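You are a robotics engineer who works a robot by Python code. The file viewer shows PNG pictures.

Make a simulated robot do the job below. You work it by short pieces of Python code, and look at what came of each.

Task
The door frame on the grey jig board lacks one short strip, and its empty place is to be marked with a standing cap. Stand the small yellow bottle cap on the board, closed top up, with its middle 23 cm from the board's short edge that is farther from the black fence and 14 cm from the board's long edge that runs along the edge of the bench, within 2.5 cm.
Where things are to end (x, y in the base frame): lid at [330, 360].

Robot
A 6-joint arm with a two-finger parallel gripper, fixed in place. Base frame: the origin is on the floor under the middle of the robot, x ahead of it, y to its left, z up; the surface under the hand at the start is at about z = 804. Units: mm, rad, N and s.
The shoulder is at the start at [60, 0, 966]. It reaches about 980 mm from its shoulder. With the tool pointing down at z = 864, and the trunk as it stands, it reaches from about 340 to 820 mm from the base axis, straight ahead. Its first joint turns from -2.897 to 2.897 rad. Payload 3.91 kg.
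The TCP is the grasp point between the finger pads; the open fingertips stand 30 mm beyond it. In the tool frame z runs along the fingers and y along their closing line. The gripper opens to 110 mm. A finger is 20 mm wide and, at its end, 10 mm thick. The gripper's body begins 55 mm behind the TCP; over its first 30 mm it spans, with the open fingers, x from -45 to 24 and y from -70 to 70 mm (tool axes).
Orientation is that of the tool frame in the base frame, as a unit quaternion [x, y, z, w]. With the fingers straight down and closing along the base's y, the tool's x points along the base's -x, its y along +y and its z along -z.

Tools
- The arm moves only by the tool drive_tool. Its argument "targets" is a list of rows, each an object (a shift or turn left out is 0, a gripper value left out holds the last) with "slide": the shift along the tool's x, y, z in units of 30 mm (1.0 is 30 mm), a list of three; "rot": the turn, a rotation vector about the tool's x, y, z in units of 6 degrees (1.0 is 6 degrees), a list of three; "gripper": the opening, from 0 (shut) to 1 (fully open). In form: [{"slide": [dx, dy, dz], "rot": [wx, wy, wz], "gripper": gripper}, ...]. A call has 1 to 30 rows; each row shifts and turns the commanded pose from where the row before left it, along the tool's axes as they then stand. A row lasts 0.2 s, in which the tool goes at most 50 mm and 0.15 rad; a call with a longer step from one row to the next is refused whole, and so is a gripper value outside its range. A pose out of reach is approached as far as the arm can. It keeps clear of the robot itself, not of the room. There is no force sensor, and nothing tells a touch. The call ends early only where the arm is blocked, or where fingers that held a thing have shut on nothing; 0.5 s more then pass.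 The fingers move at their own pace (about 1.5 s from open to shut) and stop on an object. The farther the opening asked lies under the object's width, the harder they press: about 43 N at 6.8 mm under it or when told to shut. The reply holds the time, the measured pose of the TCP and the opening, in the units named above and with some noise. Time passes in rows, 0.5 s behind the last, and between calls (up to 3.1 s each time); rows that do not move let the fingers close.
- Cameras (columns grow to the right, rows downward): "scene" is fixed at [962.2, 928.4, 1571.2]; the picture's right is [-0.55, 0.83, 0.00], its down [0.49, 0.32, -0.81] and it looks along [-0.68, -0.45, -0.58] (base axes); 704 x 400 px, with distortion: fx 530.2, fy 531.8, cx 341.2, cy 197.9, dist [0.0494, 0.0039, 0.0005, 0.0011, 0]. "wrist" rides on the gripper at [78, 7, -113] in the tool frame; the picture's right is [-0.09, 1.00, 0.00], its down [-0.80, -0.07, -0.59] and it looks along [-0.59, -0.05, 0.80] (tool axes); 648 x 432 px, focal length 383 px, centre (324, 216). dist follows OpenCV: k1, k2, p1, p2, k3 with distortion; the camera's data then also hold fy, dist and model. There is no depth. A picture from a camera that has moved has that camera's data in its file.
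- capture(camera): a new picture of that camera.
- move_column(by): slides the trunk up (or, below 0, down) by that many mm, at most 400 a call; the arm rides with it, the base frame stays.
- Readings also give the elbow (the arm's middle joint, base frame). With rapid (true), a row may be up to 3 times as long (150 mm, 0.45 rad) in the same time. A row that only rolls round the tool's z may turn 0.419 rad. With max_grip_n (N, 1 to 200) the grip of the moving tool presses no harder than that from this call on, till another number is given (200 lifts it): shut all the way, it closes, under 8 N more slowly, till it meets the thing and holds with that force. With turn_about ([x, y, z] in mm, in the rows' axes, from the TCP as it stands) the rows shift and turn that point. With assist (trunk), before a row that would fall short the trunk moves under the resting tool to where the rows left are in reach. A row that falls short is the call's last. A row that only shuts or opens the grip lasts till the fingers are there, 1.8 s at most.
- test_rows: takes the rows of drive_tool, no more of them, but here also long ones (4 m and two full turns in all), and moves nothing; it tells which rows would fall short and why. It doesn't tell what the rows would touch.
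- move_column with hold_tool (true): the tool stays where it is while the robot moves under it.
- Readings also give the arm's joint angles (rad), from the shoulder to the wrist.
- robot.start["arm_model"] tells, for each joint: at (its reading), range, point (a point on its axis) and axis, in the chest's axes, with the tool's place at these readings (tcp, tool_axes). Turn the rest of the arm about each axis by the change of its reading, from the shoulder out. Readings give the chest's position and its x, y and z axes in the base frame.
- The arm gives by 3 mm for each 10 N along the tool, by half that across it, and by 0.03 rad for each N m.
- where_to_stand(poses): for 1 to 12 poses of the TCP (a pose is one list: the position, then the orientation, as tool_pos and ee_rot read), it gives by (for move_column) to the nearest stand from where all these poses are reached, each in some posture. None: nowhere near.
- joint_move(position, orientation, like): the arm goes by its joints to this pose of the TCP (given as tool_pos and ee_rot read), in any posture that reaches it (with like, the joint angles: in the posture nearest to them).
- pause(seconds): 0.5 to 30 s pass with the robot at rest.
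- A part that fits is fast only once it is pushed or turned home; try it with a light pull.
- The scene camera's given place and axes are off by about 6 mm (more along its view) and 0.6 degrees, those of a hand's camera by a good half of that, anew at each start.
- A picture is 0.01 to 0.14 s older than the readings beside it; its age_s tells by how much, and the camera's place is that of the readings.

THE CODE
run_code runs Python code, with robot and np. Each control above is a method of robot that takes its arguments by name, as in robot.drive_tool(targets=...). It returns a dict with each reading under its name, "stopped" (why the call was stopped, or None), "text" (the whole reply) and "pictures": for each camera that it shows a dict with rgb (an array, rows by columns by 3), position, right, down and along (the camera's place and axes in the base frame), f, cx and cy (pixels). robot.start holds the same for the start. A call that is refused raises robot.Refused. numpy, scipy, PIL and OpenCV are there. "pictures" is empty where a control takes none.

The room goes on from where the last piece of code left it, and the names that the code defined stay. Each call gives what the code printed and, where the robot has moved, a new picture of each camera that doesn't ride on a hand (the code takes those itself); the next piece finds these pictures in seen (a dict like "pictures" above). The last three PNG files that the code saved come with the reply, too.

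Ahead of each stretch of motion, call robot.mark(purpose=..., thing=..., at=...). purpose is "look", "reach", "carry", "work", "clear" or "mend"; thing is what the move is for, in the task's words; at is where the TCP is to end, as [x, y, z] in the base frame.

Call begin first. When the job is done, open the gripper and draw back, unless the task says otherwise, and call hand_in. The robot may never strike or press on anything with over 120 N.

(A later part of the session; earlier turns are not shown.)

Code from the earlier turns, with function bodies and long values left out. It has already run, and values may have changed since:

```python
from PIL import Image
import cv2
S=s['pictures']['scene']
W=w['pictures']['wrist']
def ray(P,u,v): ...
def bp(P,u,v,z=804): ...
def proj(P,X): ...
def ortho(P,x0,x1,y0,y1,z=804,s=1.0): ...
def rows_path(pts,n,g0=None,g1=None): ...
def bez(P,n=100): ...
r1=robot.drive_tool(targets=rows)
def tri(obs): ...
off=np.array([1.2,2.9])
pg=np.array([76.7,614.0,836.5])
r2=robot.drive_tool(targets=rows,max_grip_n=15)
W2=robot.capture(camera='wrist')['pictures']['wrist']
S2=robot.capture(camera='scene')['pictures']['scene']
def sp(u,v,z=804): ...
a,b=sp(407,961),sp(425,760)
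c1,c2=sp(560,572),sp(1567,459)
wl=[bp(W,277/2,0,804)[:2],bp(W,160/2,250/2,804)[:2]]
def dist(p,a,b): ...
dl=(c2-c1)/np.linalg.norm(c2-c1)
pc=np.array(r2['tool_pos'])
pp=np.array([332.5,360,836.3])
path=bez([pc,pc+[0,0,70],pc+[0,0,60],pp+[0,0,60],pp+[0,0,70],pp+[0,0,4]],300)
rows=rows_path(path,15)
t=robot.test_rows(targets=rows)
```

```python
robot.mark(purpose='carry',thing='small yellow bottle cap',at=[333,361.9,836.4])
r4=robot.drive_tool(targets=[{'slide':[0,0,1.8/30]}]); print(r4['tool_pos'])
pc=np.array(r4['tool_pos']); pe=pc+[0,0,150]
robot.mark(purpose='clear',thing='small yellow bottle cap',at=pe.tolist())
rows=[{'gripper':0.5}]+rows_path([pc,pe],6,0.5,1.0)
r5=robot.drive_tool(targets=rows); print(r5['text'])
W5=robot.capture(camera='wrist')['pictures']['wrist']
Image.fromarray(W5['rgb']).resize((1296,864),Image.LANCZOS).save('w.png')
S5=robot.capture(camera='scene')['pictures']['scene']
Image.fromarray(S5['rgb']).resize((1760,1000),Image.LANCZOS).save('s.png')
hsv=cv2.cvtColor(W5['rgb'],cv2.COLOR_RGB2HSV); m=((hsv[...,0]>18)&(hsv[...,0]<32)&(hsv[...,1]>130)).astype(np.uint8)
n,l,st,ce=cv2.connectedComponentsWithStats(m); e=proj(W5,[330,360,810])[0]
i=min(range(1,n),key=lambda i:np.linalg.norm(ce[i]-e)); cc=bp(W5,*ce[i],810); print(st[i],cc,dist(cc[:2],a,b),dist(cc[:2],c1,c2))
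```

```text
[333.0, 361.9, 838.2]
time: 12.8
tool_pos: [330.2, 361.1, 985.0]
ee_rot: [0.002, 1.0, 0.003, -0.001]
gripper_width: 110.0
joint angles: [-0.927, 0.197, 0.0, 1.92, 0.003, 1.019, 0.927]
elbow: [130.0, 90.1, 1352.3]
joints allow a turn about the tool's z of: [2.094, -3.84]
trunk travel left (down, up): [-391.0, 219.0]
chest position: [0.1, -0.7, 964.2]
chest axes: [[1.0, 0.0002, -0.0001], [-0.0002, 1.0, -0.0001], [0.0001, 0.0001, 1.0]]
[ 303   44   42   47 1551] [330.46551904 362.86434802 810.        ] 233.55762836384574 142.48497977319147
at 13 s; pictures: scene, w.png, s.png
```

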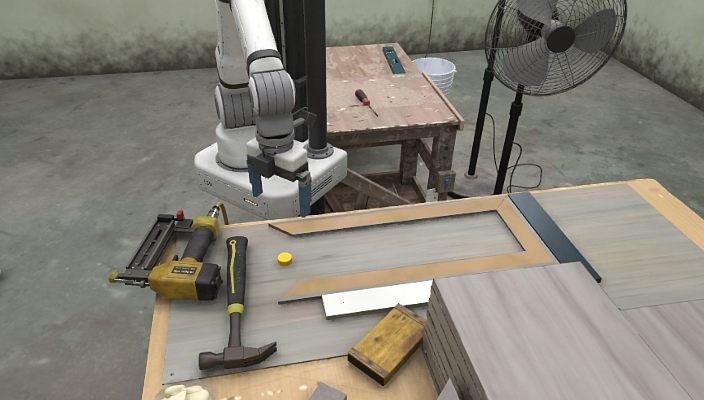

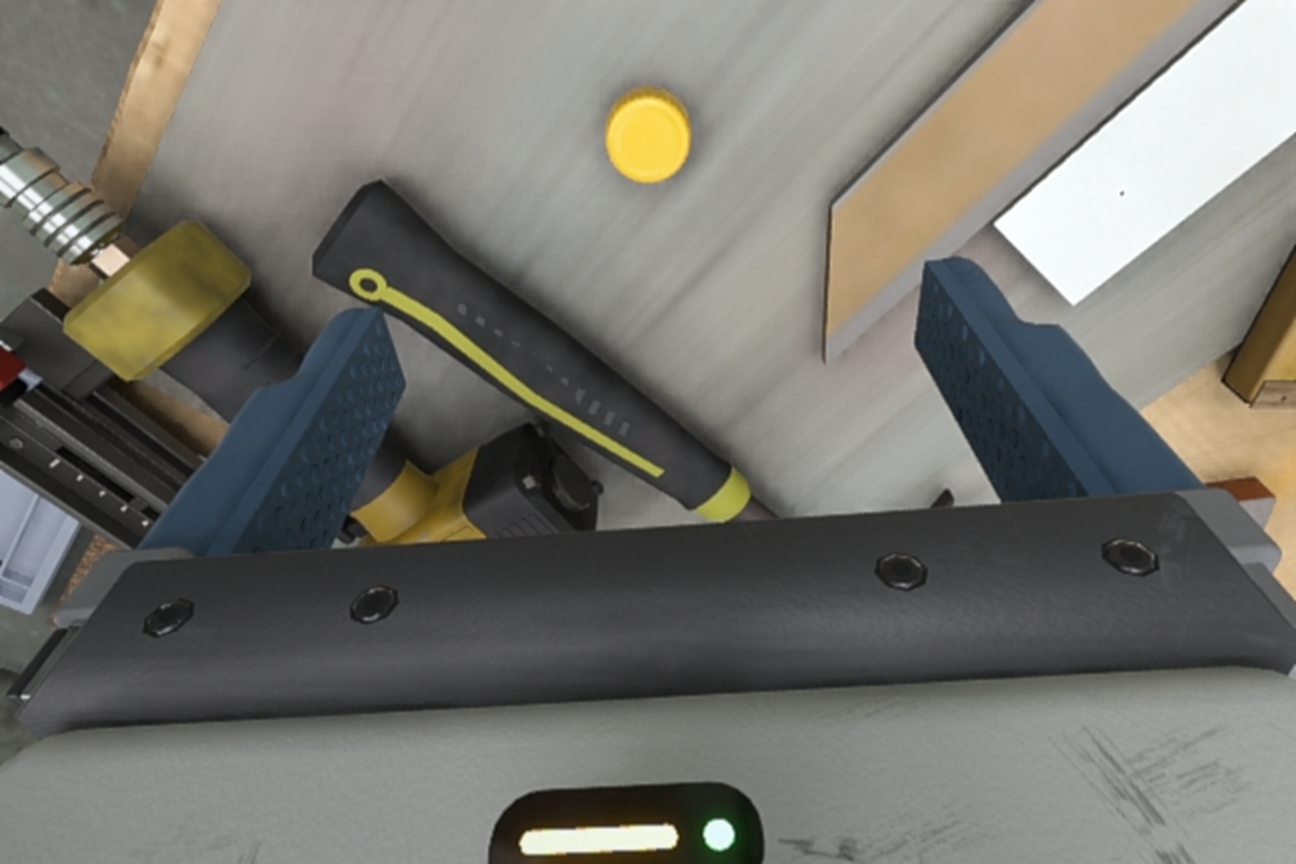

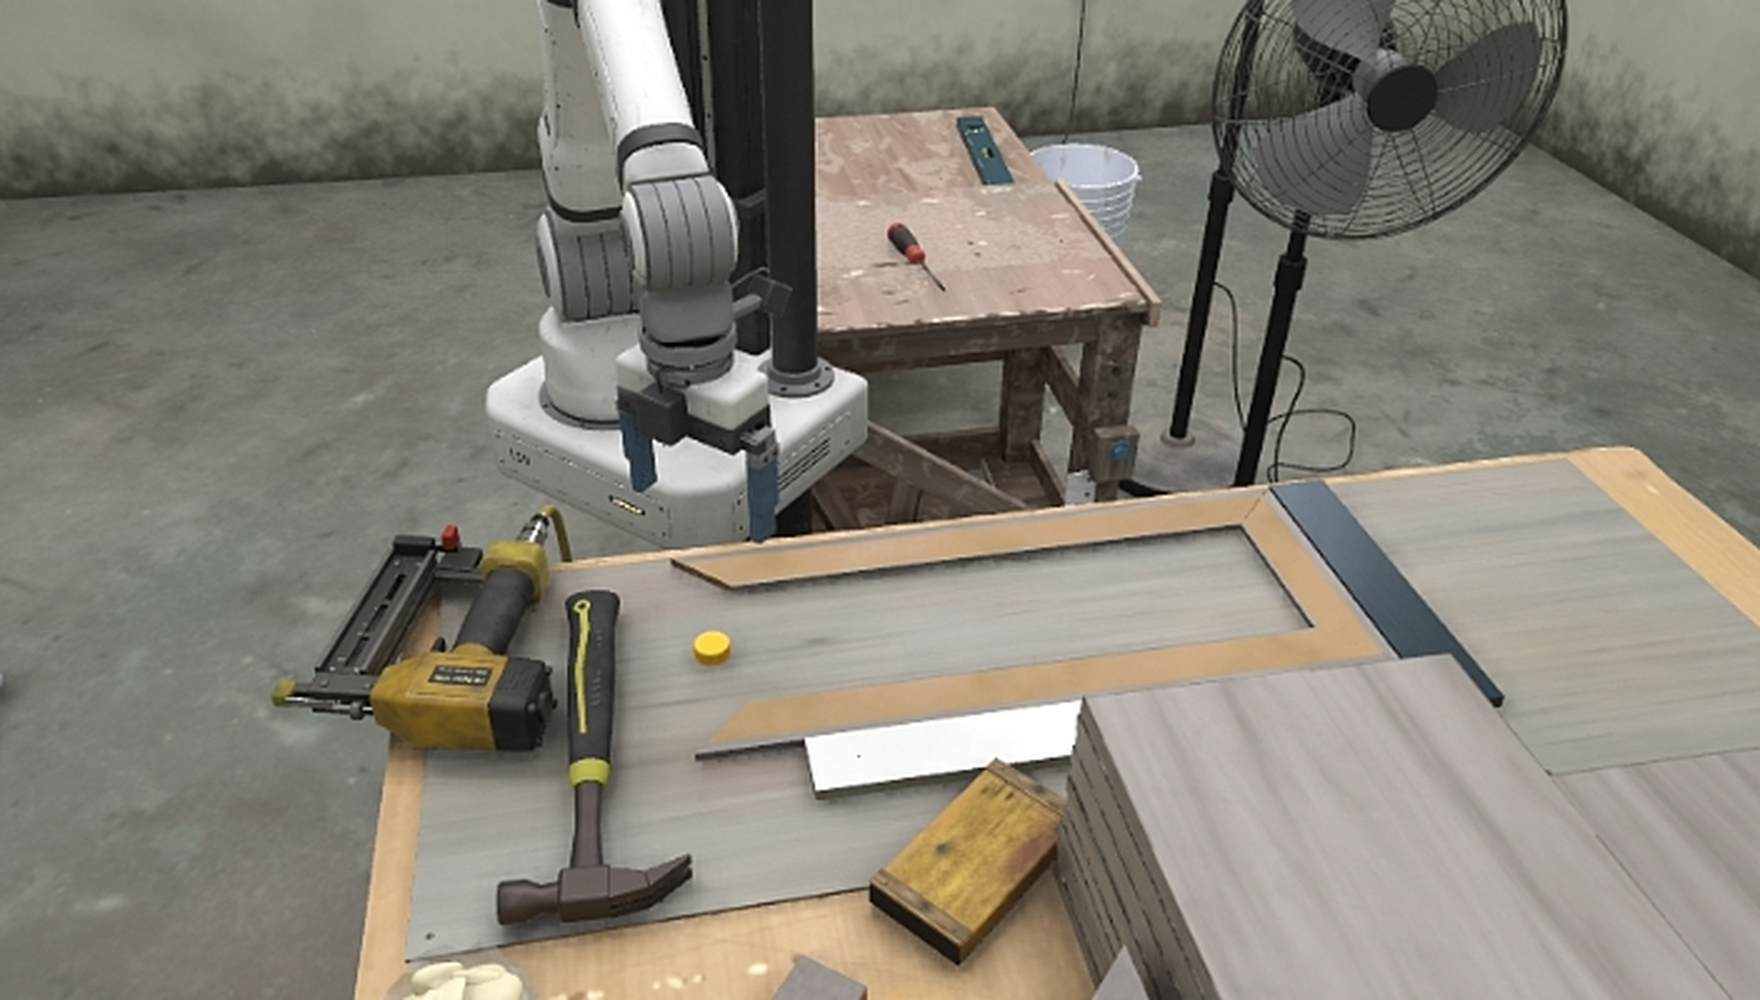

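Request:
hand_in()

```text
Handed in.
```

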